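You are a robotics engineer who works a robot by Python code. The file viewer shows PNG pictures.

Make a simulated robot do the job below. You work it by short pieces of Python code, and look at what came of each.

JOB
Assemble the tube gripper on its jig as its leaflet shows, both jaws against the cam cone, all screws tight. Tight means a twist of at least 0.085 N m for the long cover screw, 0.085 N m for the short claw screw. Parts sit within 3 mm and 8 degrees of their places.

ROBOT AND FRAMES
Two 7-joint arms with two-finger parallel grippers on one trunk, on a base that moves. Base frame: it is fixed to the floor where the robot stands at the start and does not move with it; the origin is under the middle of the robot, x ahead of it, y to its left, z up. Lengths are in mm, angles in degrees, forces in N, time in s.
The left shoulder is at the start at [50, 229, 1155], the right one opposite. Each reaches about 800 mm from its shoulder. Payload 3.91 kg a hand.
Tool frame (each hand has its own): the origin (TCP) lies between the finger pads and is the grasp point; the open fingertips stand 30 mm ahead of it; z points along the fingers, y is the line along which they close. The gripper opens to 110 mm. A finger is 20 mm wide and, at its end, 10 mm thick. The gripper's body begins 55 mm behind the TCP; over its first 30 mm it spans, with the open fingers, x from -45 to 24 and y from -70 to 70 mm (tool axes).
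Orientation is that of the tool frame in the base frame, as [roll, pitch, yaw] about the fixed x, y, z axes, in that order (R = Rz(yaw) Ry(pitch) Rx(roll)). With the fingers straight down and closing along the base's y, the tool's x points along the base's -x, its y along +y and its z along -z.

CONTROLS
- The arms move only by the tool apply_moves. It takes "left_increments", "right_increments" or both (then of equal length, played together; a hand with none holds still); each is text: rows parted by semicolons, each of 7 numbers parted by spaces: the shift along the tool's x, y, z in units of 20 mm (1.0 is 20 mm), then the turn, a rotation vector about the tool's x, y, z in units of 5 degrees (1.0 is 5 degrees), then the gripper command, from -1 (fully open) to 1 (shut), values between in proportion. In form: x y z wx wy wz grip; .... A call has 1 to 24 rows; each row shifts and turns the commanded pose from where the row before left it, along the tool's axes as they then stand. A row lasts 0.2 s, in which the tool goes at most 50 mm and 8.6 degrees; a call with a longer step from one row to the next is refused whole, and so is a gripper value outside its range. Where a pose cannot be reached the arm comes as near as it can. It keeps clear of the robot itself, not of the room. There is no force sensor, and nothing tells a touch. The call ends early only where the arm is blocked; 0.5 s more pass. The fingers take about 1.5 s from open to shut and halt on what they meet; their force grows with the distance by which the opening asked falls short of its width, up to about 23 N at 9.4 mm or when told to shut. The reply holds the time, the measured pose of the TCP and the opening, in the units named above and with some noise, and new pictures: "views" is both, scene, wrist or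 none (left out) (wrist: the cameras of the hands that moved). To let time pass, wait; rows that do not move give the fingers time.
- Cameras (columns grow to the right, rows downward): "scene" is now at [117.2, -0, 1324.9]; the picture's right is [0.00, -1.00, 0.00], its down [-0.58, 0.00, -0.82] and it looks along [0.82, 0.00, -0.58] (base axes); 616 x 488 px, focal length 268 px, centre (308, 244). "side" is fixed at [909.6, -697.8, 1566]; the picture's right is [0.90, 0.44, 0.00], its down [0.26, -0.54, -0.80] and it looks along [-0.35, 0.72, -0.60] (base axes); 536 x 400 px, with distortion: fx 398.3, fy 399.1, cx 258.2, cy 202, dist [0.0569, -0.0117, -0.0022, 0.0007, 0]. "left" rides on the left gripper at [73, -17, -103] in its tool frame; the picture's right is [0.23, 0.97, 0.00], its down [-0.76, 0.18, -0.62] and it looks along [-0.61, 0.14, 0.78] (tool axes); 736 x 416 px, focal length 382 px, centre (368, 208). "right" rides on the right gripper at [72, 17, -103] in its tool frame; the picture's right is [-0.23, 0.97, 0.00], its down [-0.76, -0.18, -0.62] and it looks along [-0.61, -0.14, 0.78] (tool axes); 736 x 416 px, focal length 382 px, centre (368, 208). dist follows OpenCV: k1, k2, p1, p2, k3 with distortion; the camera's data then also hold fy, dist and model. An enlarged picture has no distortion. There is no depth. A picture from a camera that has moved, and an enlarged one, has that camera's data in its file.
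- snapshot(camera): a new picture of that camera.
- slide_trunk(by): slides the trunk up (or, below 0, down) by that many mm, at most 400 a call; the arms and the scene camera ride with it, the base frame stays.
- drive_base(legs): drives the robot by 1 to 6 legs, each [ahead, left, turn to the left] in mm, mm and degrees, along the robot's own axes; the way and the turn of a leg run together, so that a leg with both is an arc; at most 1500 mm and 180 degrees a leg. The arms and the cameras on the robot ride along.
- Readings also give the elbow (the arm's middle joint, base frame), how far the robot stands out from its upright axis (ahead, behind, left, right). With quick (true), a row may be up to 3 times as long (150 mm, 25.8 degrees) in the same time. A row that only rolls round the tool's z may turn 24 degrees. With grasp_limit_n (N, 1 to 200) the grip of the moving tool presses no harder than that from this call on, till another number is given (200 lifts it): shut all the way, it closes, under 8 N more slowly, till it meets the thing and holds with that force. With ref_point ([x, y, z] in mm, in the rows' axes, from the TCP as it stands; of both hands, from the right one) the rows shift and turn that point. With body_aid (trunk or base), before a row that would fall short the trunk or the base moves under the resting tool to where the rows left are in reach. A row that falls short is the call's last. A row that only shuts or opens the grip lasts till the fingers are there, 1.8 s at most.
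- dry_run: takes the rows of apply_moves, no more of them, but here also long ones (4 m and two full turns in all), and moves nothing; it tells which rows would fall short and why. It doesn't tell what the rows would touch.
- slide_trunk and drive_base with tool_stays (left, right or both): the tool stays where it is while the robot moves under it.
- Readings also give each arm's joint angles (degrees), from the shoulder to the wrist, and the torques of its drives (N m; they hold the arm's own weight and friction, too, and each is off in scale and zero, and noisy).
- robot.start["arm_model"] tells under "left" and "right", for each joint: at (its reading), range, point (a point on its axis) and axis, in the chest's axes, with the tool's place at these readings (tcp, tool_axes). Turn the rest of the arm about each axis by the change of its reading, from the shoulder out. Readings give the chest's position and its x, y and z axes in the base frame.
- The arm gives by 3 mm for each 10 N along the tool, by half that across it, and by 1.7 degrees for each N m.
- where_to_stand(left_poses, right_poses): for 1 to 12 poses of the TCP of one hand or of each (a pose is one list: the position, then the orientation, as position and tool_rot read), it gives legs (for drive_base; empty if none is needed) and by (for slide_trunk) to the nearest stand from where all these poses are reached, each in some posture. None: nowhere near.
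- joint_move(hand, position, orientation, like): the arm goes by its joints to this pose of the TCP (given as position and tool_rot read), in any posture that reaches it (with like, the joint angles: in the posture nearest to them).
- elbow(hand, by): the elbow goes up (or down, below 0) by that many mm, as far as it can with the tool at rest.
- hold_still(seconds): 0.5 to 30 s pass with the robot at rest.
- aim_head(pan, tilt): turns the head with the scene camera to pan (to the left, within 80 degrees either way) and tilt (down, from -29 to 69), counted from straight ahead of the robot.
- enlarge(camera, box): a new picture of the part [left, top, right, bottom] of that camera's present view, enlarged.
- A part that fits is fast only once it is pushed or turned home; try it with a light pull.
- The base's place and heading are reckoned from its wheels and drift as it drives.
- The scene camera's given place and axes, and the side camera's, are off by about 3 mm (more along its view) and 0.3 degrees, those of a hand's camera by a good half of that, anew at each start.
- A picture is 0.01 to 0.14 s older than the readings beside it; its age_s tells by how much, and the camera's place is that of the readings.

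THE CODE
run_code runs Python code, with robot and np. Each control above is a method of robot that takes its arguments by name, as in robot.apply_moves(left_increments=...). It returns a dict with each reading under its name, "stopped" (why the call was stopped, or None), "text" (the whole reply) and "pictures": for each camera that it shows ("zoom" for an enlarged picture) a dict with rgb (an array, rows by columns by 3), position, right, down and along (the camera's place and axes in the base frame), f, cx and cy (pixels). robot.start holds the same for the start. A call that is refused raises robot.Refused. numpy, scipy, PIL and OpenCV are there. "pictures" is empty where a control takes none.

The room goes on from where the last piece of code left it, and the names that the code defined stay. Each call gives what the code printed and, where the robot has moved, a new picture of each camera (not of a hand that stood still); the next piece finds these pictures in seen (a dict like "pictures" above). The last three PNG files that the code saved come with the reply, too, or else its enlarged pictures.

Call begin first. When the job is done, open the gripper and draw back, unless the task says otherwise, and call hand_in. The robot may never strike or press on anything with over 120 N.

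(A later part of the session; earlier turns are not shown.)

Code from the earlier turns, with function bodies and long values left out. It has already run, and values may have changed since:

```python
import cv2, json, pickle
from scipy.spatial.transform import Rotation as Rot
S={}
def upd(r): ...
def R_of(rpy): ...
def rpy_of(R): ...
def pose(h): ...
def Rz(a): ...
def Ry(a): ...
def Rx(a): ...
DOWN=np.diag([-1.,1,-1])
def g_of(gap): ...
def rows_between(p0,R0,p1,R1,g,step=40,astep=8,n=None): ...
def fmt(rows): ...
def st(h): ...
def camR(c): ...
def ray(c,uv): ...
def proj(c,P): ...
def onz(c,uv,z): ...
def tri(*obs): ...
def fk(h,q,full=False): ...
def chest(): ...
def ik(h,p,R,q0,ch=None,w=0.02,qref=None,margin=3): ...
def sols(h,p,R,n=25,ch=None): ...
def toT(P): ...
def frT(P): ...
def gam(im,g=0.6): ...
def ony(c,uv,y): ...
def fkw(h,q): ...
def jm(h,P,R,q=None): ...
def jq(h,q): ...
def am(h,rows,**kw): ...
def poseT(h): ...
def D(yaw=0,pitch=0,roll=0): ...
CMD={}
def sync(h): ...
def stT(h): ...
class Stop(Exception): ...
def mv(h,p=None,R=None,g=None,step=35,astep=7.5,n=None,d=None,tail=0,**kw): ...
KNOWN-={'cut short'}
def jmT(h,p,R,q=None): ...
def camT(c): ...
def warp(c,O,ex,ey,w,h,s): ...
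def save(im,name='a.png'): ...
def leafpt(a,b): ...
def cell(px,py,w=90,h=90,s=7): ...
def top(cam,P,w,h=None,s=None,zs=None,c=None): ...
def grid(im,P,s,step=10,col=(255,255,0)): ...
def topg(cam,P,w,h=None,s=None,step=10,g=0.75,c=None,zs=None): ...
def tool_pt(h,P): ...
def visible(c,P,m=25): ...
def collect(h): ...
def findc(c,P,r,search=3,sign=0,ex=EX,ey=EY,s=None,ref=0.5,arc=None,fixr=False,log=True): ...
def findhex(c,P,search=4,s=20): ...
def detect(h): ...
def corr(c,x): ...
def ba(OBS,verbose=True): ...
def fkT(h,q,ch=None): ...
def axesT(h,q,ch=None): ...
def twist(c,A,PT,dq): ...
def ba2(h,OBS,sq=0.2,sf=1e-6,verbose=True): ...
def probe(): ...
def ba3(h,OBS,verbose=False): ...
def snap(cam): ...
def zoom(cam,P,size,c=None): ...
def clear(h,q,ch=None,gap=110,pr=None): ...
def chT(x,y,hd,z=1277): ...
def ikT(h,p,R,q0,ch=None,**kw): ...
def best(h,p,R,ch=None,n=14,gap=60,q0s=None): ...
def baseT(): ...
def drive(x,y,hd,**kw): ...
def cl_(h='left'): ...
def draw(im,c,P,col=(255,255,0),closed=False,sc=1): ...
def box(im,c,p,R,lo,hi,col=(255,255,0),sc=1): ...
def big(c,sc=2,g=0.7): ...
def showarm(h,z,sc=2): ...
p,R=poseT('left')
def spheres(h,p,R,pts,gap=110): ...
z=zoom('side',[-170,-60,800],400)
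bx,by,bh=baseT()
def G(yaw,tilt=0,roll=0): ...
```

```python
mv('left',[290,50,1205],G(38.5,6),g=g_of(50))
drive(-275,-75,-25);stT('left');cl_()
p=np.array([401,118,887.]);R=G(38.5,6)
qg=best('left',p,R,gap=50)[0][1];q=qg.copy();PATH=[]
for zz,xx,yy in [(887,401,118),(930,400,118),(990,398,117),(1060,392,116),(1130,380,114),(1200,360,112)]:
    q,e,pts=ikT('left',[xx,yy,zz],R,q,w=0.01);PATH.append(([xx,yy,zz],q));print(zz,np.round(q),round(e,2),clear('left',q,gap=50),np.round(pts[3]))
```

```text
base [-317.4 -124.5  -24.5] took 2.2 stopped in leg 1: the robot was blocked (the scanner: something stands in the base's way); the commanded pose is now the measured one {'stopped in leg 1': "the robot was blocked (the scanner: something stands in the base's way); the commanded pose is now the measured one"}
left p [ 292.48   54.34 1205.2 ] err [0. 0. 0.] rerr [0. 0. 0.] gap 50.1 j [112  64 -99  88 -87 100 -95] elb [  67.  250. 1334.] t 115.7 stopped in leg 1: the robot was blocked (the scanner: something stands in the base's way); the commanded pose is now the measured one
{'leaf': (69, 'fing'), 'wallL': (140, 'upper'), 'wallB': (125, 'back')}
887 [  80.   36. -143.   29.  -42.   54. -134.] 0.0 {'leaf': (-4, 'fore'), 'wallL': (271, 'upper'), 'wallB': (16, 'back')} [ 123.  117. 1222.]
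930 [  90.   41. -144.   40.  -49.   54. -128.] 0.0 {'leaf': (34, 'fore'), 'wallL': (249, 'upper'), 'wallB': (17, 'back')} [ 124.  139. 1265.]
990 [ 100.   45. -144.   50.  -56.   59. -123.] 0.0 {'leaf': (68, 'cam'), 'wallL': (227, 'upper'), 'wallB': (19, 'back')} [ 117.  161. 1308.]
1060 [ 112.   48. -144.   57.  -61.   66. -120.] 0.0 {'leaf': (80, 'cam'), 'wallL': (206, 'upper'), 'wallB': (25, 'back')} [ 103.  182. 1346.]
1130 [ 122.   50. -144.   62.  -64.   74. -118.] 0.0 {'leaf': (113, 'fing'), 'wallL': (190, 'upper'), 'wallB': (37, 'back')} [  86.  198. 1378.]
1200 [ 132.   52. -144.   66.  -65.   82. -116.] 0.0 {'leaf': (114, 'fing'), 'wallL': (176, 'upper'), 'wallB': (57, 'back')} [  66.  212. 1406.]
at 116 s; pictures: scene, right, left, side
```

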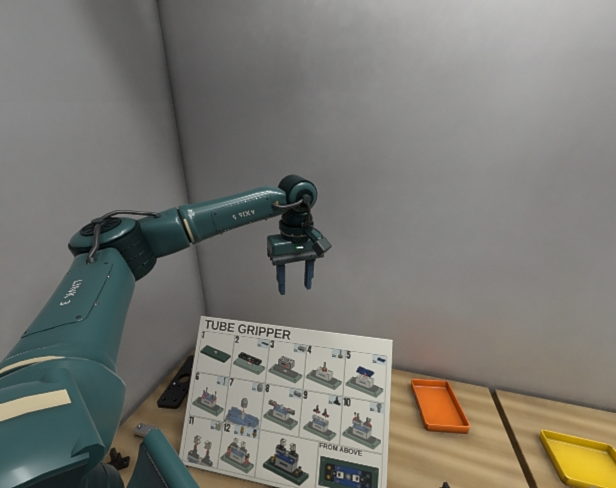

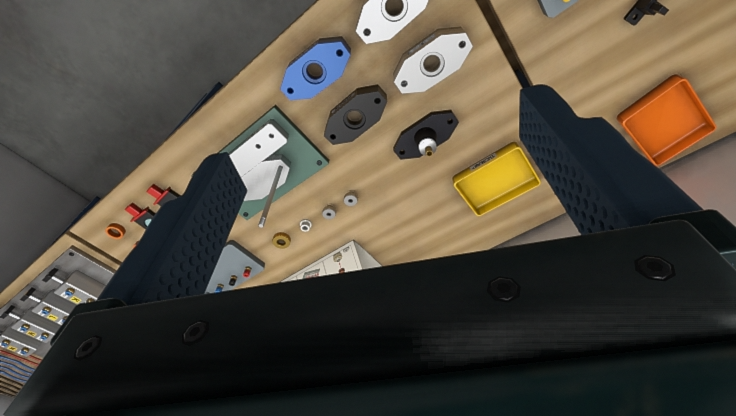

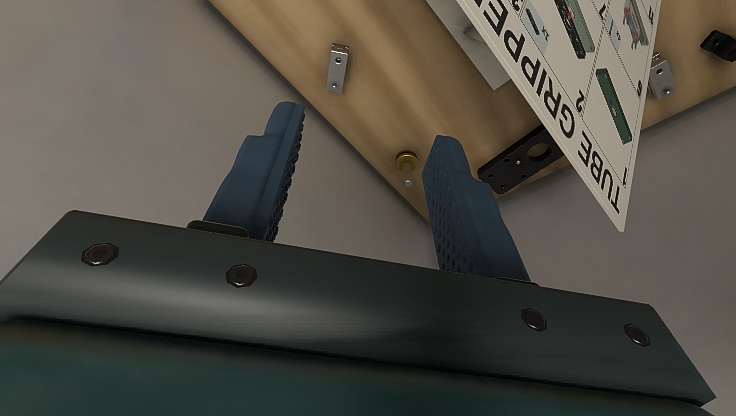

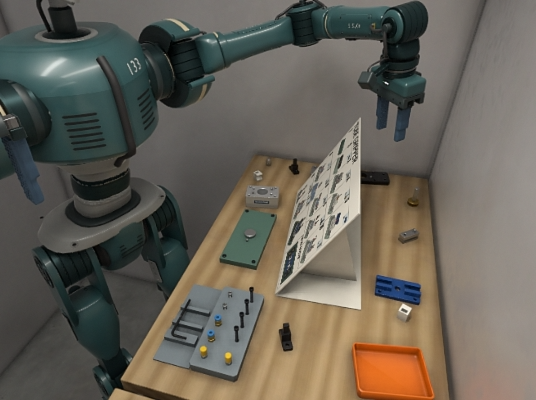

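```python
def best(h,p,R,ch=None,gap=60,margin=5):
    out=[]
    for q0 in ([110,30,-143,50,-40,60,-100],[130,60,-143,50,-40,60,-100],[160,70,-143,50,-10,60,-100],[90,60,-110,50,-60,60,-100],[110,30,-143,50,-40,60,100],[160,70,-143,50,-10,60,100],[165,80,-100,50,-10,60,0],[0,110,130,50,-10,60,0],[30,90,140,50,10,60,0]):
        q,e,pts=ikT(h,p,R,q0,ch,w=0.01,margin=margin)
        if e<1:
            c=clear(h,q,ch,gap);out.append((c['leaf'][0],q,c,pts[3]))
    out.sort(key=lambda x:-x[0]);return out
for hd,x in ((-25,-317),(-45,-348),(-60,-353),(-75,-350)):
  for ysh in (60,140,220):
    y=ysh-(Rz(hd)@[50,229,0])[1]
    b=best('left',[401,118,887],G(38.5,6),chT(x,y,hd),gap=50)
    for s in b[:1]: print(hd,round(y),np.round(s[1]),s[2],np.round(s[3]))
```

```text
-25 -126 [  82.   38. -142.   32.  -45.   53. -132.] {'leaf': (-2, 'fore'), 'wallL': (266, 'upper'), 'wallB': (16, 'back')} [ 125.  122. 1225.]
-25 -46 [  83.   31. -142.   33.  -48.   54. -123.] {'leaf': (1, 'fore'), 'wallL': (227, 'upper'), 'wallB': (16, 'back')} [ 131.  161. 1226.]
-25 34 [  79.   20. -142.   22.  -45.   59. -119.] {'leaf': (-10, 'fore'), 'wallL': (168, 'upper'), 'wallB': (16, 'back')} [ 125.  182. 1205.]
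-45 -67 [  87.   64. -142.   48.  -53.   48. -124.] {'leaf': (14, 'fore'), 'wallL': (239, 'upper'), 'wallB': (16, 'back')} [ 146.  149. 1252.]
-45 13 [  87.   56. -142.   48.  -55.   49. -114.] {'leaf': (18, 'fore'), 'wallL': (202, 'upper'), 'wallB': (16, 'back')} [ 155.  186. 1252.]
-45 93 [  85.   45. -142.   42.  -52.   51. -109.] {'leaf': (16, 'fore'), 'wallL': (168, 'upper'), 'wallB': (16, 'back')} [ 158.  210. 1242.]
-60 -11 [  91.   84. -142.   57.  -63.   47. -116.] {'leaf': (22, 'fore'), 'wallL': (215, 'upper'), 'wallB': (16, 'back')} [ 159.  173. 1262.]
-60 69 [  91.   75. -142.   58.  -64.   47. -107.] {'leaf': (28, 'fore'), 'wallL': (181, 'upper'), 'wallB': (16, 'back')} [ 173.  207. 1263.]
-60 149 [  89.   64. -142.   53.  -59.   49. -102.] {'leaf': (29, 'fore'), 'wallL': (160, 'upper'), 'wallB': (16, 'back')} [ 180.  228. 1258.]
-75 49 [ 129.   76.  139.   63.   -1.   31. -144.] {'leaf': (44, 'fore'), 'wallL': (273, 'back'), 'wallB': (16, 'back')} [ 193.   81. 1305.]
-75 129 [  76.   93. -124.   63.  -70.   47. -102.] {'leaf': (33, 'fore'), 'wallL': (166, 'upper'), 'wallB': (16, 'back')} [ 184.  222. 1266.]
-75 209 [  92.   81. -142.   58.  -65.   48.  -97.] {'leaf': (36, 'fore'), 'wallL': (146, 'upper'), 'wallB': (16, 'back')} [ 194.  242. 1263.]
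at 116 s; pictures: none, as the robot has not moved
```

```python
mv('left',[260,54,1230]);drive(-390,-60,-24.5);drive(-390,-60,-60);drive(-385,40,-60);stT('left');cl_();print(S['stands out'])
drive(-353,40,-60);stT('left')
upd(robot.aim_head(pan=65,tilt=30))
z=zoom('side',[-170,100,800],500);save(gam(z['rgb']),'c.png')
```

```text
base [-390.4  -60.7  -24.6] took 1.5  
base [-390.   -60.1  -59.4] took 2.1  
base [-383.5   38.2  -59.4] took 1.6  
left p [ 191.93 -145.64 1229.7 ] err [0. 0. 0.] rerr [0. 0. 0.] gap 50.1 j [115  67 -97  95 -85 105 -90] elb [ 142.  141. 1336.] t 121.7 
{'leaf': (100, 'fing'), 'wallL': (247, 'upper'), 'wallB': (236, 'back')}
[509.0, 295.0, 568.0, 552.0]
base [-354.1   39.9  -59.4] took 1.2  
left p [ 222.86 -144.7  1229.2 ] err [0. 0. 0.] rerr [0. 0. 0.] gap 50.1 j [115  67 -97  95 -85 105 -90] elb [ 171.  141. 1338.] t 122.9
at 124 s; pictures: scene, right, left, side, c.png
```

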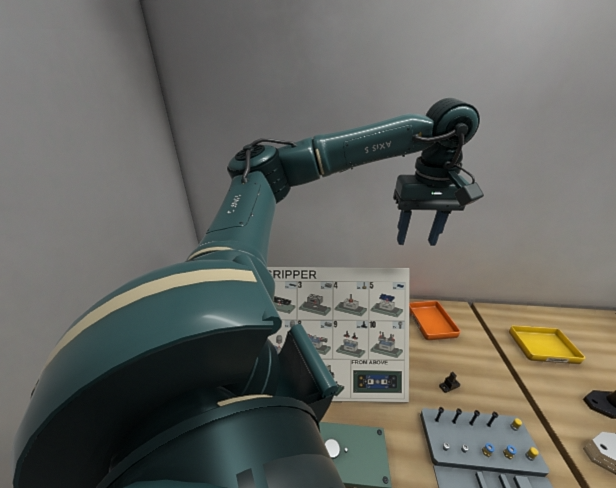

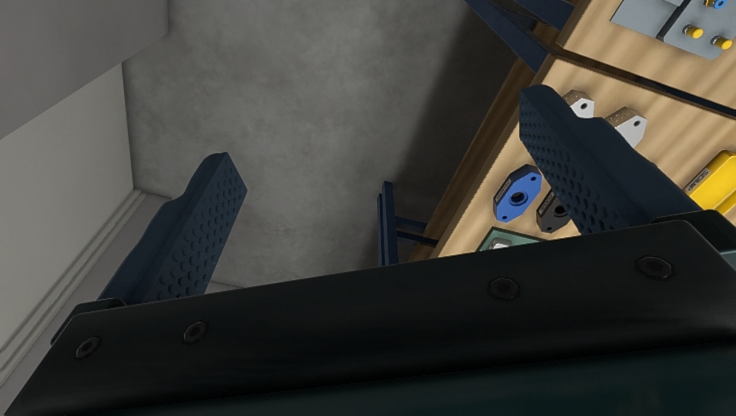

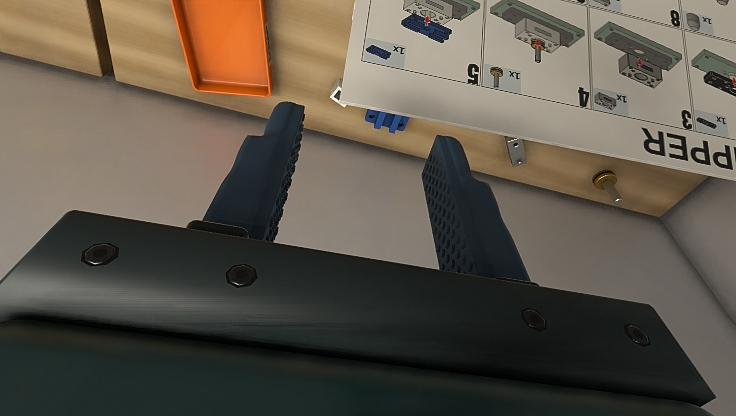

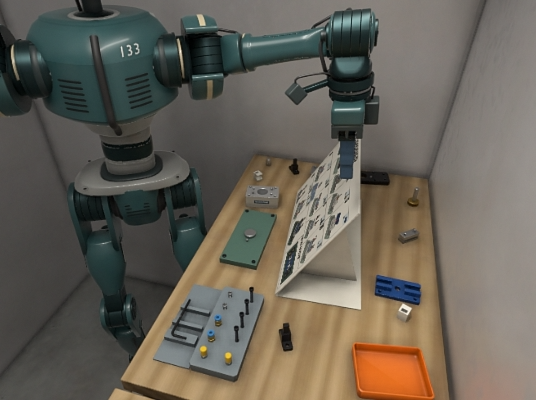

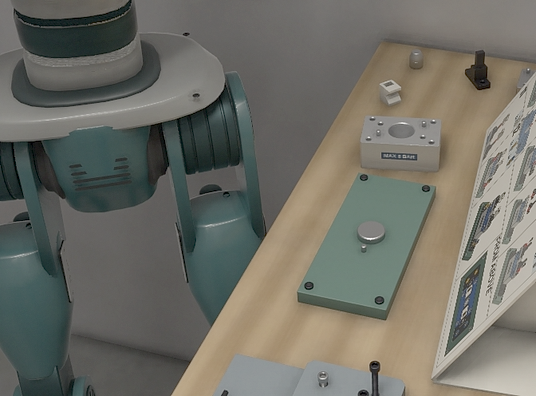

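```python
R=G(38.5,6)
mv('left',[350,110,1205],R);stT('left');cl_()
qg=best('left',[401,118,887],R,gap=50)[0][1];q=qg.copy();PATH=[]
for zz,xx,yy in [(887,401,118),(930,400,118),(990,398,117),(1060,392,116),(1130,380,114),(1200,360,112)]:
    q,e,pts=ikT('left',[xx,yy,zz],R,q,w=0.01,margin=5);PATH.append(([xx,yy,zz],q));print(zz,np.round(q),round(e,2),clear('left',q,gap=50),np.round(pts[3]))
jmT('left',PATH[-1][0],R,PATH[-1][1]);stT('left');cl_()
mv('left',PATH[-2][0]);stT('left');cl_()
save(topg('left',[400,118,868],80,80,9),'b.png')
```

```text
left p [ 349.36  110.31 1205.9 ] err [-0.64  0.31  0.9 ] rerr [-0.09 -0.2  -0.02] gap 50.1 j [ 114   96  -90   84 -102  113  -98] elb [ 127.  282. 1277.] t 126.5 
{'leaf': (108, 'fing'), 'wallL': (105, 'upper'), 'wallB': (69, 'back')}
887 [  90.   76. -142.   56.  -62.   46. -111.] 0.0 {'leaf': (27, 'fore'), 'wallL': (196, 'upper'), 'wallB': (16, 'back')} [ 168.  192. 1265.]
930 [ 101.   83. -139.   63.  -76.   55. -106.] 0.0 {'leaf': (46, 'fore'), 'wallL': (162, 'upper'), 'wallB': (17, 'back')} [ 158.  226. 1275.]
990 [ 109.   91. -129.   69.  -89.   70. -103.] 0.0 {'leaf': (68, 'cam'), 'wallL': (129, 'upper'), 'wallB': (19, 'back')} [ 142.  259. 1273.]
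1060 [ 116.   95. -118.   75.  -97.   85. -102.] 0.0 {'leaf': (80, 'cam'), 'wallL': (111, 'upper'), 'wallB': (25, 'back')} [ 132.  277. 1267.]
1130 [ 121.   97. -109.   78. -102.   99. -101.] 0.0 {'leaf': (113, 'fing'), 'wallL': (107, 'upper'), 'wallB': (37, 'back')} [ 129.  281. 1267.]
1200 [  99.   96.  -78.   81. -101.  110.  -99.] 0.02 {'leaf': (114, 'fing'), 'wallL': (107, 'upper'), 'wallB': (57, 'back')} [ 129.  281. 1284.]
left p [ 359.57  113.49 1199.5 ] err [-0.43  1.49 -0.5 ] rerr [-0.08 -0.06 -0.01] gap 50.1 j [ 111   96  -89   82 -102  110 -100] elb [ 129.  282. 1281.] t 127.7 
{'leaf': (114, 'fing'), 'wallL': (107, 'upper'), 'wallB': (57, 'back')}
left p [ 380.38  114.59 1127.  ] err [ 0.38  0.59 -3.  ] rerr [-0.08 -0.06 -0.01] gap 50.1 j [ 106   96  -96   79 -100   98 -101] elb [ 128.  283. 1270.] t 128.8 
{'leaf': (113, 'fing'), 'wallL': (105, 'upper'), 'wallB': (37, 'back')}
at 129 s; pictures: scene, left, side, b.png
```

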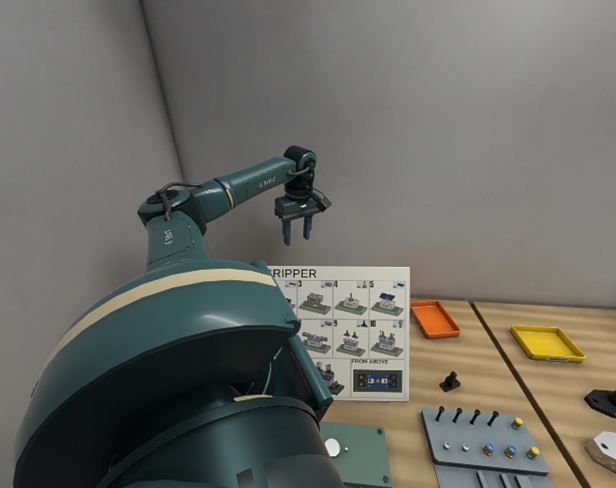

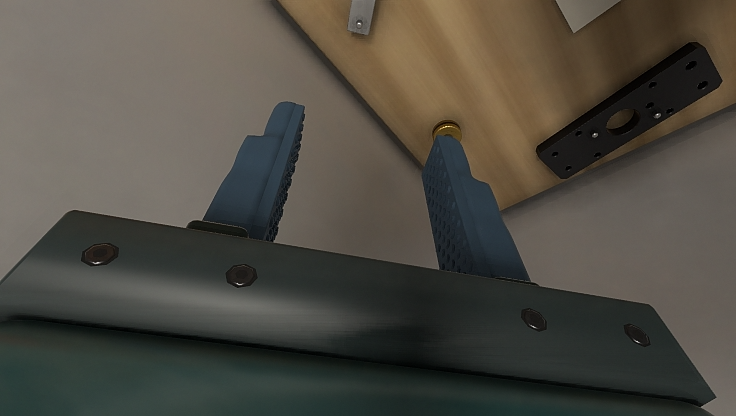

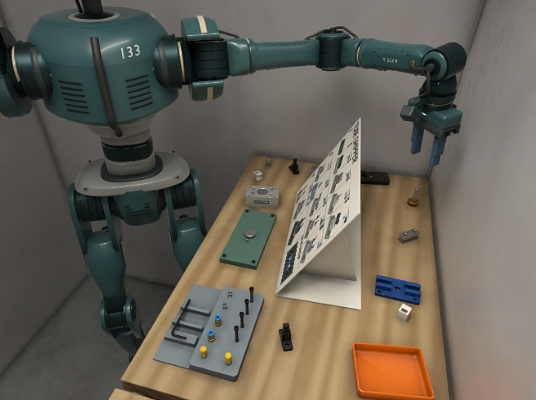

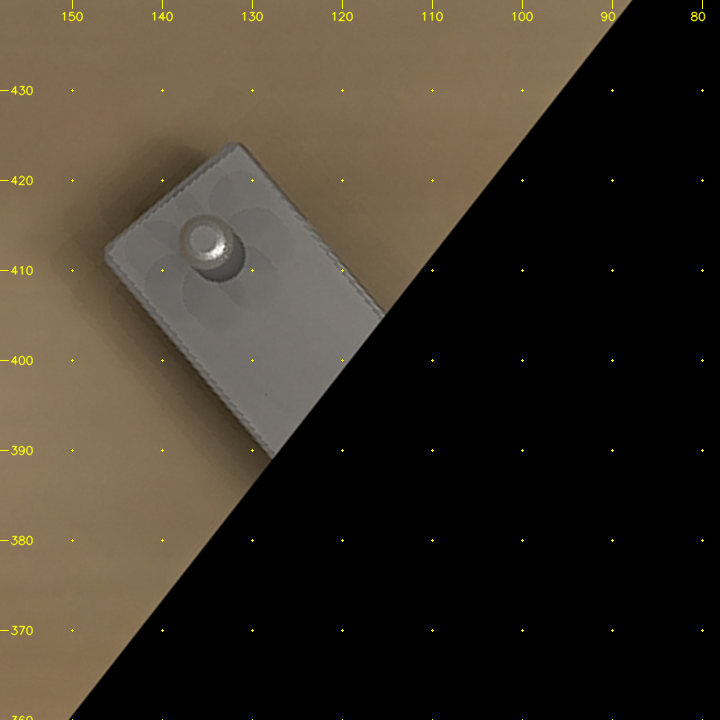

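```python
def elb(h,by):
    r=upd(robot.elbow(hand=h,by=by));print('elbow',{k:r[k] for k in r if k not in KNOWN},r['stopped']);stT(h);cl_(h)
elb('left',60)
mv('left',[392,119,1040]);stT('left');cl_()
mv('left',[396,120,980]);stT('left');cl_()
save(topg('left',[400,122,870],80,80,9),'b.png')
save(showarm('left',zoom('side',[330,150,1080],400)),'a.png')
```

```text
elbow {} None
left p [ 379.57  114.02 1128.1 ] err [-0.43  0.02 -1.9 ] rerr [-0.06  0.08 -0.  ] gap 50.1 j [  33  102  -39   78  -85   86 -101] elb [ 124.  282. 1330.] t 131.1 
{'leaf': (114, 'fing'), 'wallL': (106, 'upper'), 'wallB': (36, 'back')}
left p [ 392.65  118.52 1039.8 ] err [ 0.65 -0.48 -0.2 ] rerr [ 0.16  0.12 -0.08] gap 50.1 j [  29   97  -47   74  -85   73 -102] elb [ 135.  267. 1303.] t 132.0 
{'leaf': (73, 'cam'), 'wallL': (118, 'upper'), 'wallB': (24, 'back')}
left p [395.46 122.39 978.9 ] err [-0.54  2.39 -1.1 ] rerr [ 0.08  0.06 -0.09] gap 50.1 j [  26   91  -50   70  -86   66 -103] elb [ 145.  255. 1277.] t 132.9 
{'leaf': (66, 'cam'), 'wallL': (129, 'upper'), 'wallB': (21, 'back')}
at 133 s; pictures: scene, left, side, b.png, a.png
```

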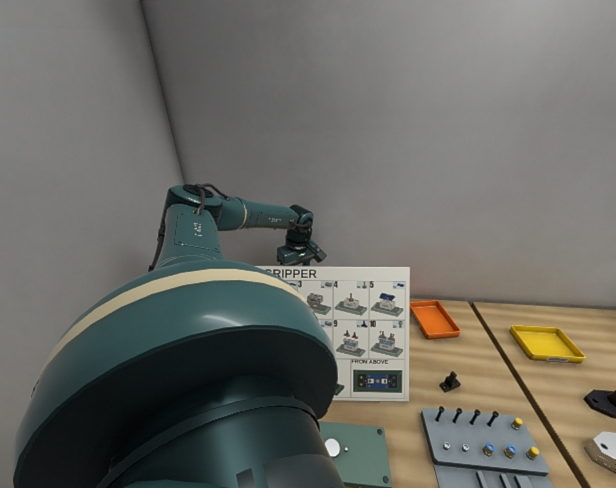

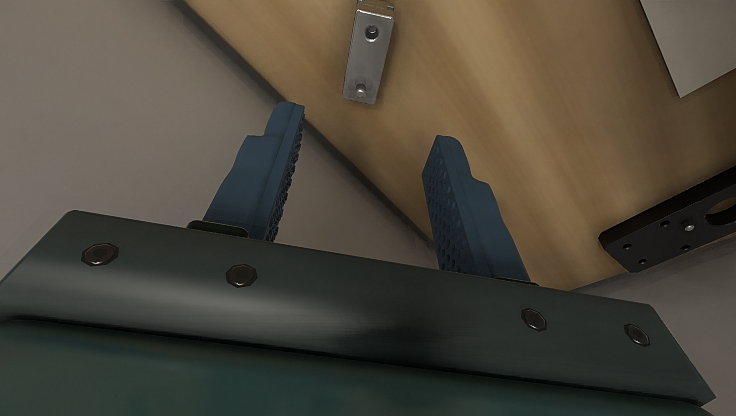

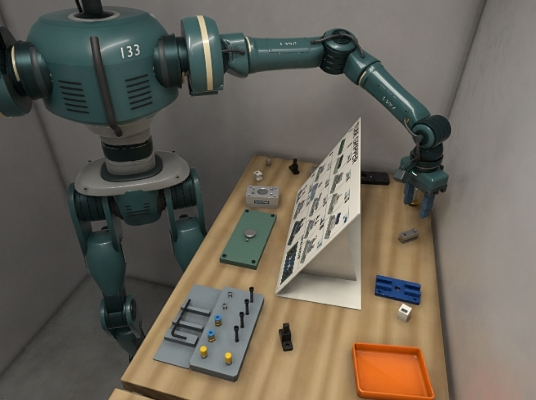

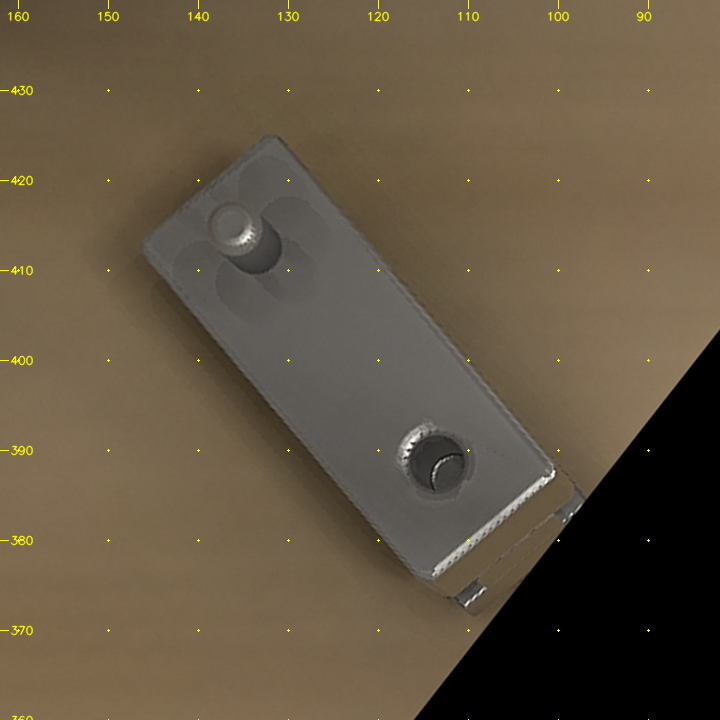

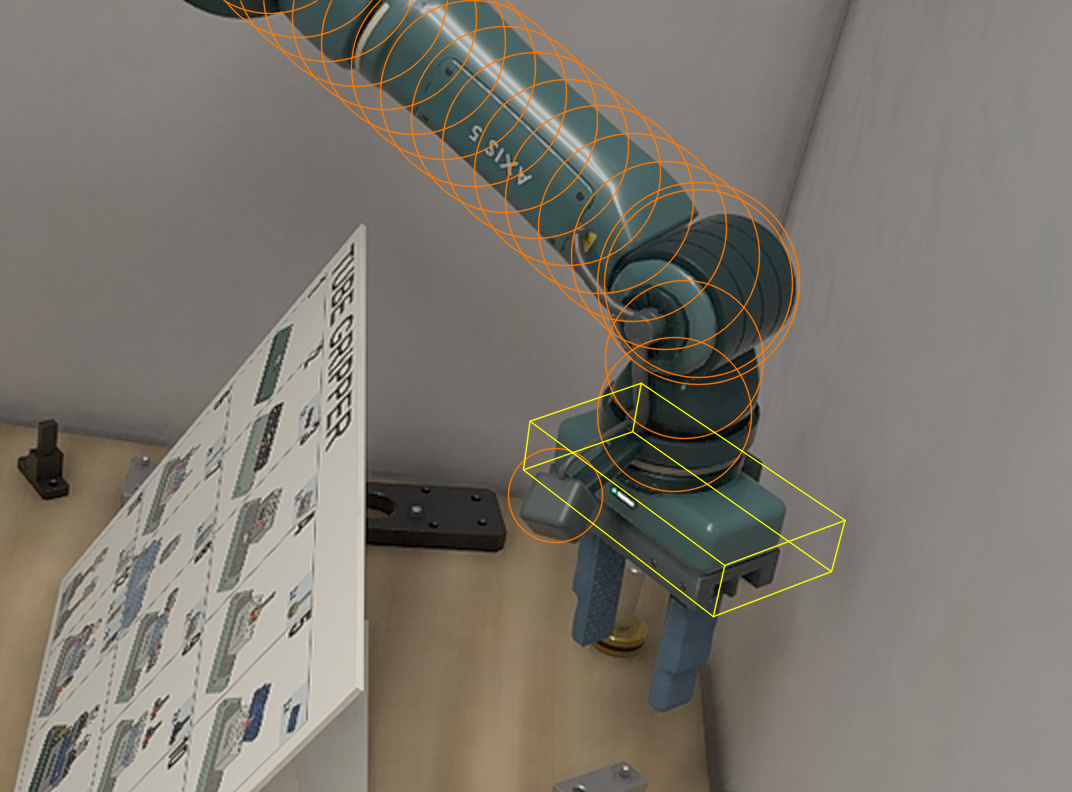

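```python
elb('left',50)
R=G(40.3,6);zt=R[:,2]
tip=np.array([400.4,123.3,858]);pg=tip-30*zt;print(pg)
mv('left',pg+[0,0,45],R);stT('left');cl_()
mv('left',pg+[0,0,20],R);stT('left');cl_()
save(topg('left',[400,122,870],80,80,9),'b.png')
save(showarm('left',zoom('side',[330,150,1010],400)),'a.png')
```

```text
elbow {} None
left p [395.65 122.86 979.2 ] err [-0.35  2.86 -0.8 ] rerr [ 0.14 -0.02 -0.09] gap 50.1 j [ -29  103  -14   70  -67   54 -106] elb [ 154.  223. 1326.] t 134.9 
{'leaf': (63, 'cam'), 'wallL': (161, 'upper'), 'wallB': (23, 'back')}
[398.01 121.27 887.84]
left p [397.31 119.63 931.6 ] err [-0.7  -1.65 -1.24] rerr [0.08 0.06 0.01] gap 50.1 j [ -58  103    8   64  -62   49 -107] elb [ 164.  204. 1302.] t 135.8 
{'leaf': (56, 'fore'), 'wallL': (184, 'upper'), 'wallB': (19, 'back')}
left p [400.59 120.98 909.8 ] err [ 2.58 -0.3   1.96] rerr [0.08 0.06 0.01] gap 50.1 j [ -68  110    3   60  -44   41 -115] elb [ 172.  168. 1302.] t 136.7 
{'leaf': (48, 'fore'), 'wallL': (218, 'upper'), 'wallB': (17, 'back')}
at 137 s; pictures: scene, left, side, b.png, a.png
```

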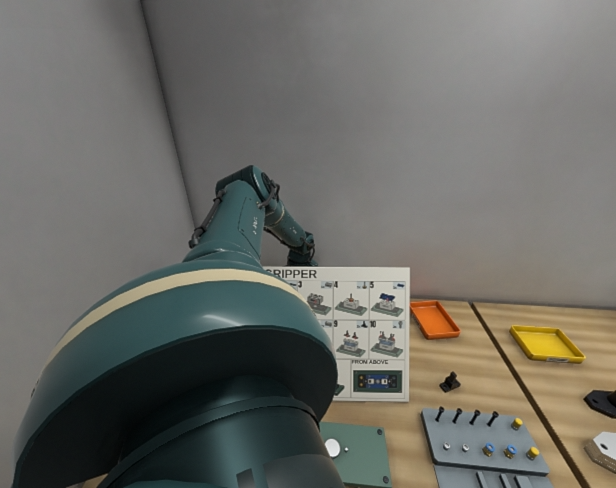

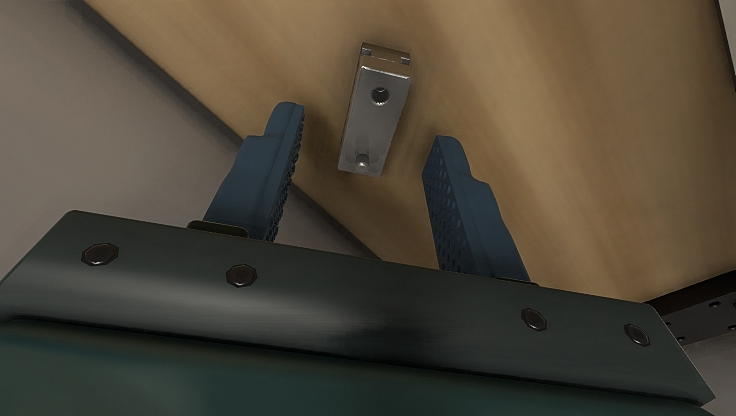

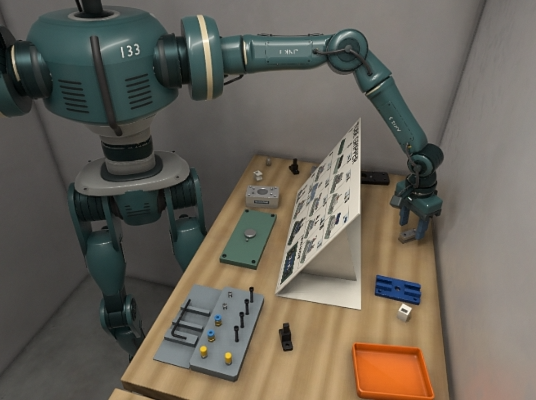

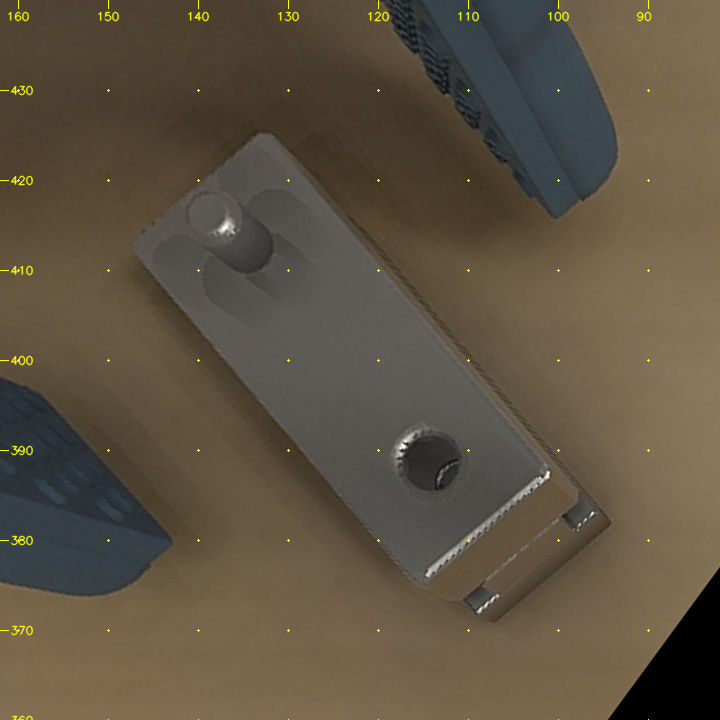

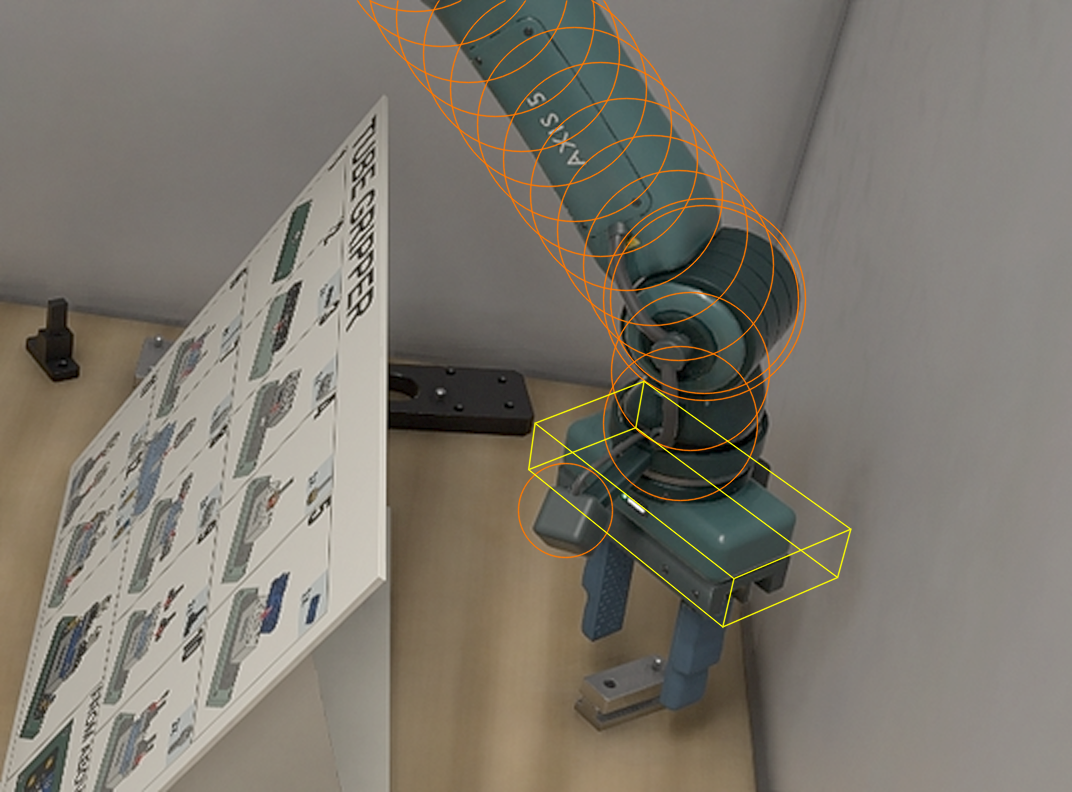

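```python
def grip(h,g,**kw):
    r=am(h,[[0,0,0,0,0,0,g]],**kw);r=am(h,[[0,0,0,0,0,0,g]]*2);print('gap',S[h+'_finger_gap'],r['stopped'] or '');return r
mv('left',pg+[0,0.6,0],step=12);stT('left');cl_()
grip('left',1);stT('left')
c1=snap('left')
mv('left',d=[0,0,25],step=12);stT('left');cl_()
c2=snap('left');save(np.vstack([gam(c1['rgb'][:250]),gam(c2['rgb'][:250])]))
```

```text
!! None {'left hand out of reach, approached as far as the arm can': 'row 1 (row 1: joint 1 at its end (1 is at the shoulder); short by 9.0 mm and 0.0 degrees)'}
left p [399.71 121.13 908.  ] err [0. 0. 0.] rerr [0. 0. 0.] gap 50.1 j [ -68  110    3   60  -43   41 -115] elb [ 173.  166. 1302.] t 137.4 
Traceback (most recent call last):
  File "code41", line 3, in <module>
    mv('left',pg+[0,0.6,0],step=12);stT('left');cl_()
    ~~^^^^^^^^^^^^^^^^^^^^^^^^^^^^^
  File "code17", line 26, in mv
    print('!!',r['stopped'],{k:r[k] for k in extra});sync(h);stT(h);raise Stop()
                                                                    ^^^^^^^^^^^^
Stop
at 137 s; pictures: scene, side
```

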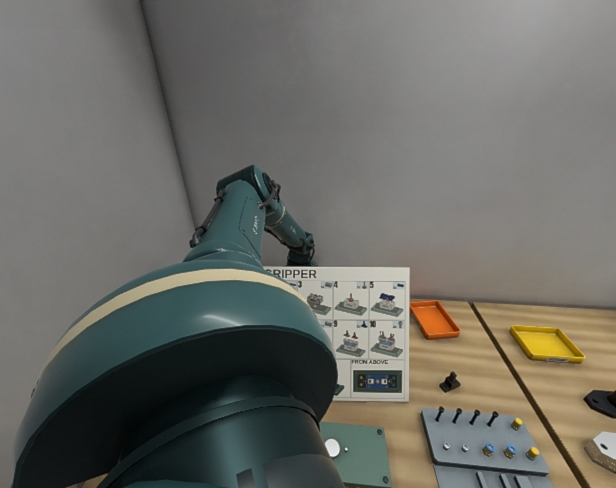

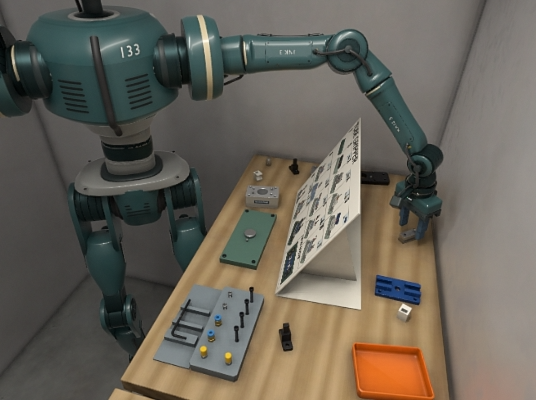

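```python
def trunk(by,**kw):
    z0=S['chest position'][2]
    r=upd(robot.slide_trunk(by=by,**kw))
    for h in ('left','right'): sync(h)
    print('trunk',S['chest position'][2],r['stopped'] or '',{k:r[k] for k in r if k not in KNOWN} or '')
trunk(-20);stT('left');cl_()
grip('left',1);stT('left')
c1=snap('left')
trunk(20);stT('left');cl_()
c2=snap('left');save(np.vstack([gam(c1['rgb'][:250]),gam(c2['rgb'][:250])]))
```

```text
trunk 1257.9  
left p [400.52 120.58 890.1 ] err [0. 0. 0.] rerr [0. 0. 0.] gap 50.1 j [ -66  111    1   61  -42   41 -116] elb [ 175.  166. 1282.] t 138.3 
{'leaf': (35, 'fore'), 'wallL': (221, 'upper'), 'wallB': (17, 'back')}
gap 19.7 
left p [400.7  120.45 890.  ] err [ 0.18 -0.13 -0.1 ] rerr [0. 0. 0.] gap 19.7 j [ -66  111    1   61  -42   41 -116] elb [ 175.  166. 1282.] t 139.8 
trunk 1277.6  
left p [400.65 121.27 908.8 ] err [0. 0. 0.] rerr [0. 0. 0.] gap 19.7 j [ -66  111    1   61  -43   41 -115] elb [ 172.  168. 1302.] t 140.8 
{'leaf': (49, 'fore'), 'wallL': (221, 'upper'), 'wallB': (17, 'back')}
at 141 s; pictures: scene, left, side, a.png
```

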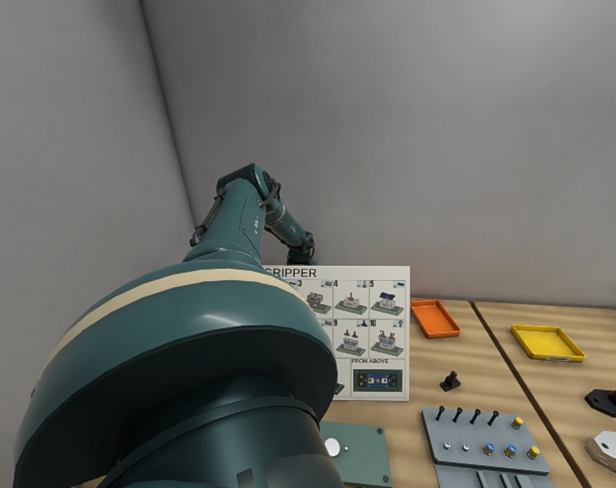

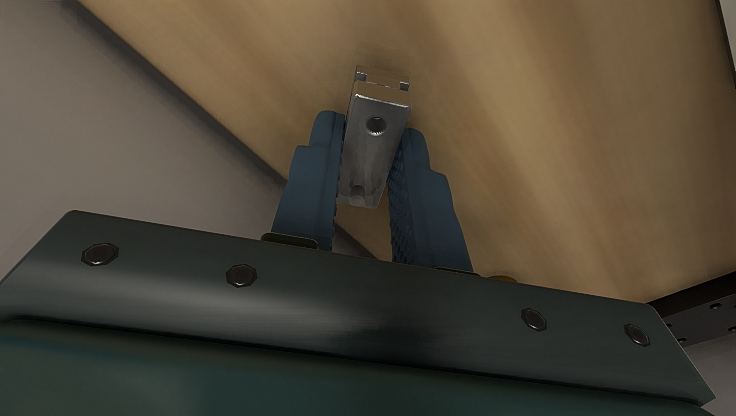

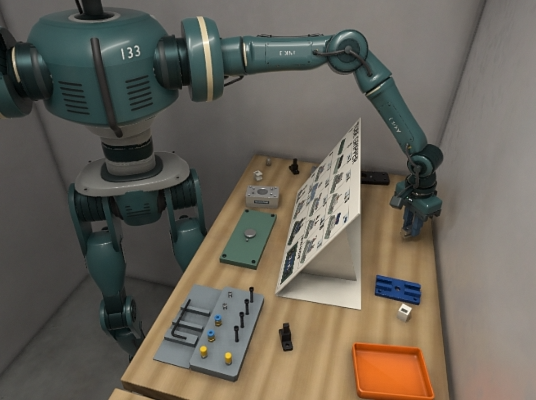

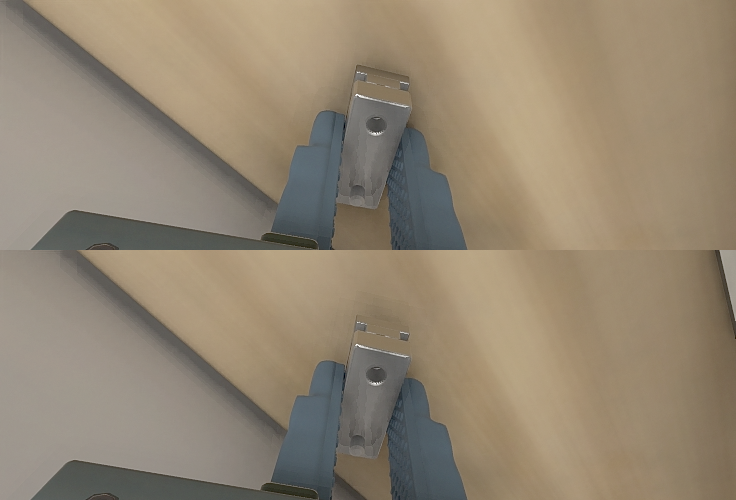

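```python
mv('left',[396,121,1000],step=25);stT('left');cl_()
mv('left',[380,115,1130],step=30);stT('left');cl_()
mv('left',[350,105,1210],step=30);stT('left');cl_()
jmT('left',[300,20,1210],G(20,6),ikT('left',[300,20,1210],G(20,6),[114,90,-95,84,-102,108,-98],w=0.05)[0]);stT('left');cl_()
```

```text
left p [ 394.32  121.68 1000.3 ] err [-1.68  0.68  0.3 ] rerr [-0.08 -0.06 -0.01] gap 19.7 j [ -31  114  -25   72  -47   48 -112] elb [ 156.  195. 1369.] t 142.1 
{'leaf': (69, 'cam'), 'wallL': (197, 'upper'), 'wallB': (23, 'back')}
left p [ 376.45  114.77 1130.3 ] err [-3.55 -0.23  0.3 ] rerr [-0.08 -0.06 -0.01] gap 19.7 j [ -11  128  -37   79  -42   58 -113] elb [ 110.  198. 1451.] t 143.5 
{'leaf': (114, 'body'), 'wallL': (191, 'upper'), 'wallB': (40, 'back')}
left p [ 348.75  106.25 1211.2 ] err [-1.25  1.25  1.2 ] rerr [-0.15 -0.13 -0.12] gap 19.7 j [  -2  136  -38   84  -41   66 -111] elb [  71.  210. 1492.] t 144.5 
{'leaf': (119, 'fing'), 'wallL': (179, 'upper'), 'wallB': (67, 'back')}
left p [ 299.45   21.32 1209.9 ] err [-0.55  1.32 -0.1 ] rerr [-0.09 -0.03 -0.01] gap 19.7 j [ 79  90 -56  95 -94 112 -98] elb [ 145.  255. 1284.] t 148.8 
{'leaf': (81, 'fing'), 'wallL': (133, 'upper'), 'wallB': (123, 'back')}
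at 149 s; pictures: scene, left, side
```

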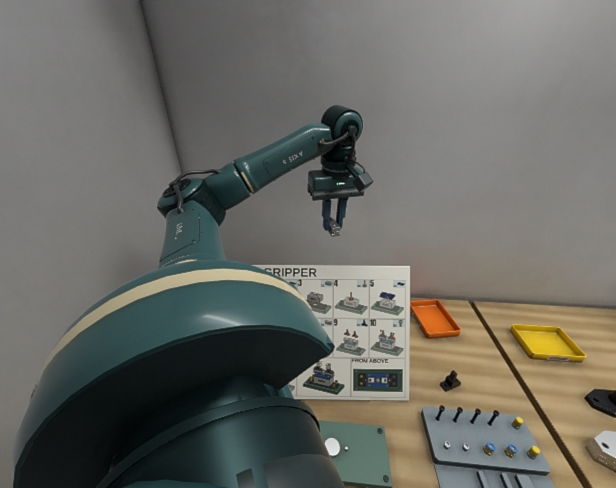

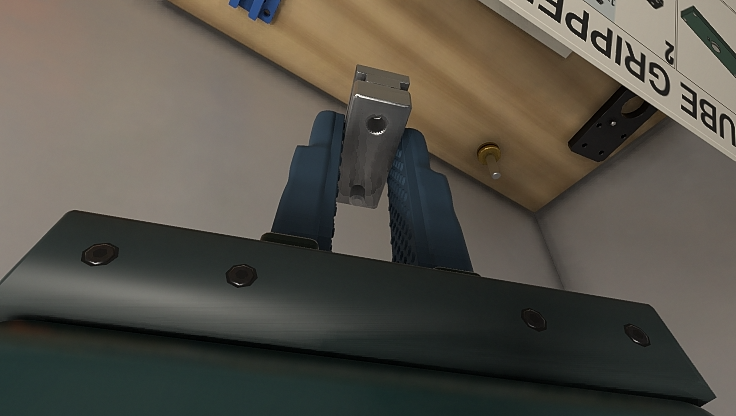

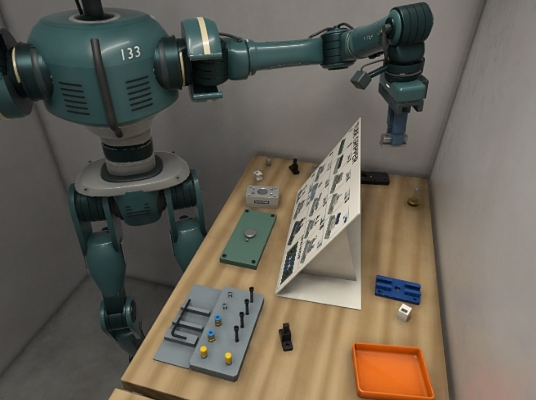

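```python
mv('left',[130,-150,1200],G(-20,6));stT('left');cl_()
mv('left',[0,-170,1080],G(-60,6));stT('left');cl_()
mv('left',[-85,-125,930],G(-90,6));stT('left');cl_()
upd(robot.aim_head(pan=20,tilt=45))
save(topg('left',[-70,-125,852],160,130,6,c=snap('left')),'a.png')
save(gam(zoom('side',[-85,-125,880],150)['rgb']),'b.png')
```

```text
left p [ 130.71 -149.57 1201.5 ] err [0.71 0.43 1.5 ] rerr [-0.15  0.16 -0.02] gap 19.7 j [ 87  66 -65 113 -88 110 -95] elb [ 180.  130. 1280.] t 150.8 
{'leaf': (121, 'fing'), 'wallL': (259, 'upper'), 'wallB': (234, 'upper')}
left p [  -1.26 -171.28 1081.4 ] err [-1.26 -1.28  1.4 ] rerr [-0.09 -0.05  0.1 ] gap 19.7 j [  76   56  -76  130 -100   95 -108] elb [ 175.   80. 1237.] t 152.4 
{'leaf': (86, 'upper'), 'wallL': (275, 'upper'), 'wallB': (240, 'upper')}
left p [ -85.59 -124.33  929.8 ] err [-0.59  0.67 -0.2 ] rerr [ 0.   -0.1   0.01] gap 19.7 j [  57   50  -94  134 -131   81 -123] elb [ 156.   73. 1159.] t 154.1 
{'leaf': (45, 'upper'), 'wallL': (275, 'upper'), 'wallB': (261, 'upper')}
at 156 s; pictures: scene, left, side, a.png, b.png
```

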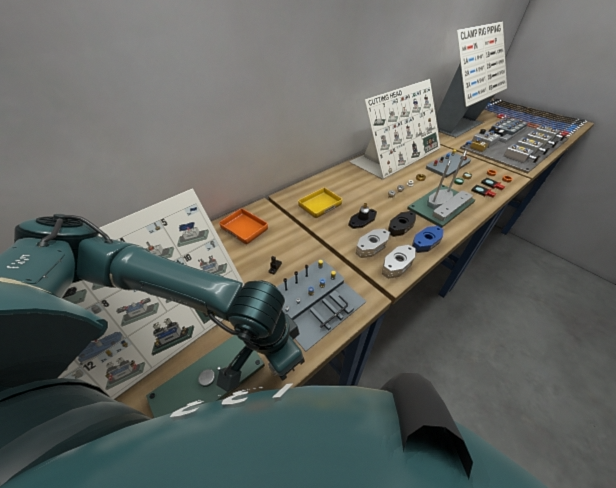

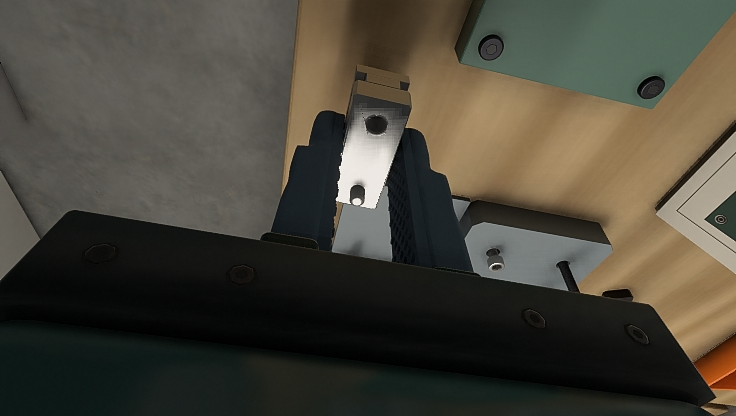

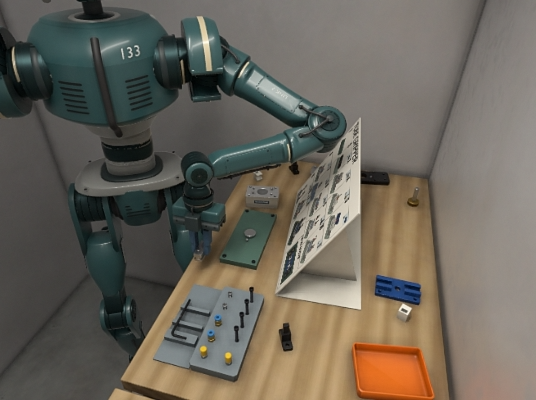

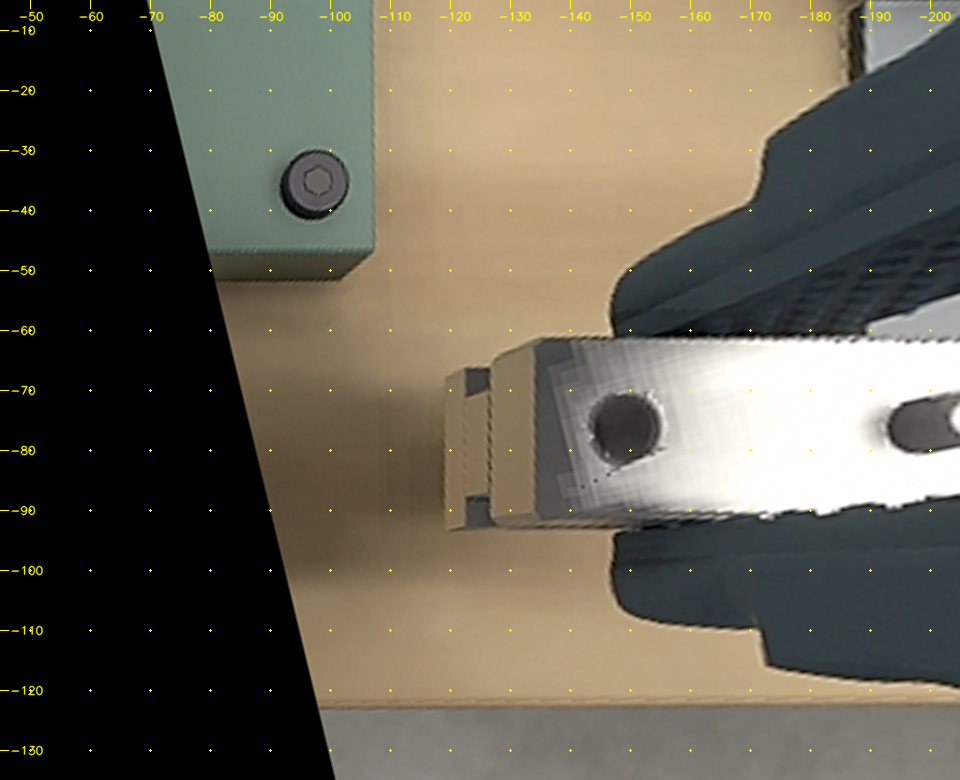

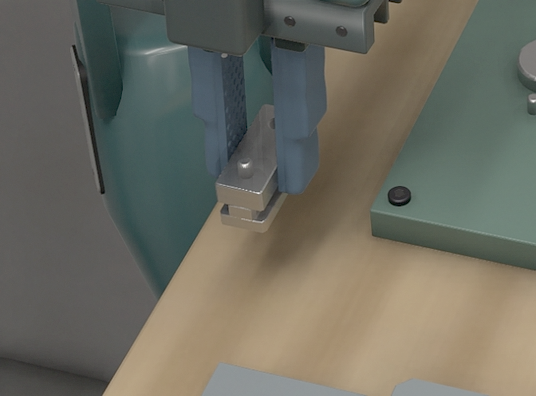

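```python
def simq(h,p,R,n=8):
    p0,R0=CMD[h];q=np.array(S[h+'_joint angles'],float);rv=Rot.from_matrix(R0.T@R).as_rotvec();out={};emax=0
    for s in np.linspace(0,1,n+1)[1:]:
        q,e,pts=ikT(h,p0+(np.array(p)-p0)*s,R0@Rot.from_rotvec(rv*s).as_matrix(),q,w=0.02,margin=0.5);emax=max(emax,e)
        for k,v in clear(h,q,gap=S[h+'_finger_gap']).items():
            if k not in out or v[0]<out[k][0]: out[k]=v
    return q,emax,out
def smv(h,p=None,R=None,lim=15,d=None,**kw):
    p=CMD[h][0] if p is None else np.array(p,float)
    if d is not None: p=p+d
    R=CMD[h][1] if R is None else R
    q,e,c=simq(h,p,R)
    if e>2 or min(v[0] for v in c.values())<lim:
        print('REFUSE',np.round(q),round(e,1),c);raise Stop()
    mv(h,p,R,**kw);stT(h)
    c=clear(h,S[h+'_joint angles'],gap=S[h+'_finger_gap'])
    if min(v[0] for v in c.values())<50: print('   ',c)
def jac(h):
    q=S[h+'_joint angles'];A,PT=axesT(h,q);p=fkT(h,q)[0]
    return np.vstack([np.cross(A,p-PT).T/1000,A.T])
def tau(h): return np.array(S[h+'_joint torques'],float)
def force(h,t0):
    "force on the tool from outside (N), relative to torques t0"
    J=jac(h)[:3];W=np.array([1,1,1,1.5,2,2,2]);return -np.linalg.lstsq((J*W).T,(tau(h)-t0)*W,rcond=None)[0]
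def fkp(h): return fkT(h,S[h+'_joint angles'])[0]
elb('left',50)
smv('left',[-85,-125,897]);t0=tau('left')
for z in (895,893,891.5,890,889,888):
    mv('left',[-85,-125,z]);print(z,poseT('left')[0],fkp('left'),force('left',t0),tau('left')-t0)
```

```text
elbow {} None
left p [ -84.84 -124.66  930.2 ] err [0.16 0.34 0.2 ] rerr [ 0.   -0.1   0.11] gap 19.7 j [  74   48 -112  135 -128   73 -115] elb [ 162.   43. 1206.] t 156.7 
{'leaf': (68, 'upper'), 'wallL': (275, 'upper'), 'wallB': (251, 'upper')}
left p [ -84.38 -125.55  896.8 ] err [ 0.62 -0.55 -0.2 ] rerr [ 0.   -0.1   0.11] gap 19.7 j [  70   46 -114  130 -133   70 -115] elb [ 159.   40. 1192.] t 157.4 
895 [ -85.4  -123.85  895.  ] [ -84.77 -125.37  894.97] [1.03 0.75 2.58] [-0.56 -0.74 -0.17 -0.29  0.07 -0.05 -0.04]
893 [ -85.02 -122.8   893.5 ] [ -84.93 -125.22  892.66] [1.24 0.67 2.67] [-0.73 -0.87 -0.05 -0.26  0.16 -0.03 -0.06]
891.5 [ -85.12 -125.12  892.5 ] [ -85.4  -125.07  891.02] [0.97 0.55 1.95] [-0.48 -0.63 -0.15 -0.14  0.04 -0.06 -0.02]
890 [ -85.14 -125.83  890.2 ] [ -84.64 -125.15  889.74] [1.08 0.65 2.12] [-0.59 -0.79 -0.07 -0.15  0.02 -0.01  0.01]
889 [ -85.03 -124.02  889.3 ] [ -85.12 -124.98  888.11] [1.2  0.73 2.34] [-0.63 -0.78 -0.12 -0.15  0.   -0.06  0.  ]
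888 [ -85.04 -124.12  889.2 ] [ -85.38 -124.61  887.9 ] [1.22 0.54 6.18] [-1.59 -0.11 -1.01 -0.74  0.1  -0.25 -0.01]
at 160 s; pictures: scene, left, side
```

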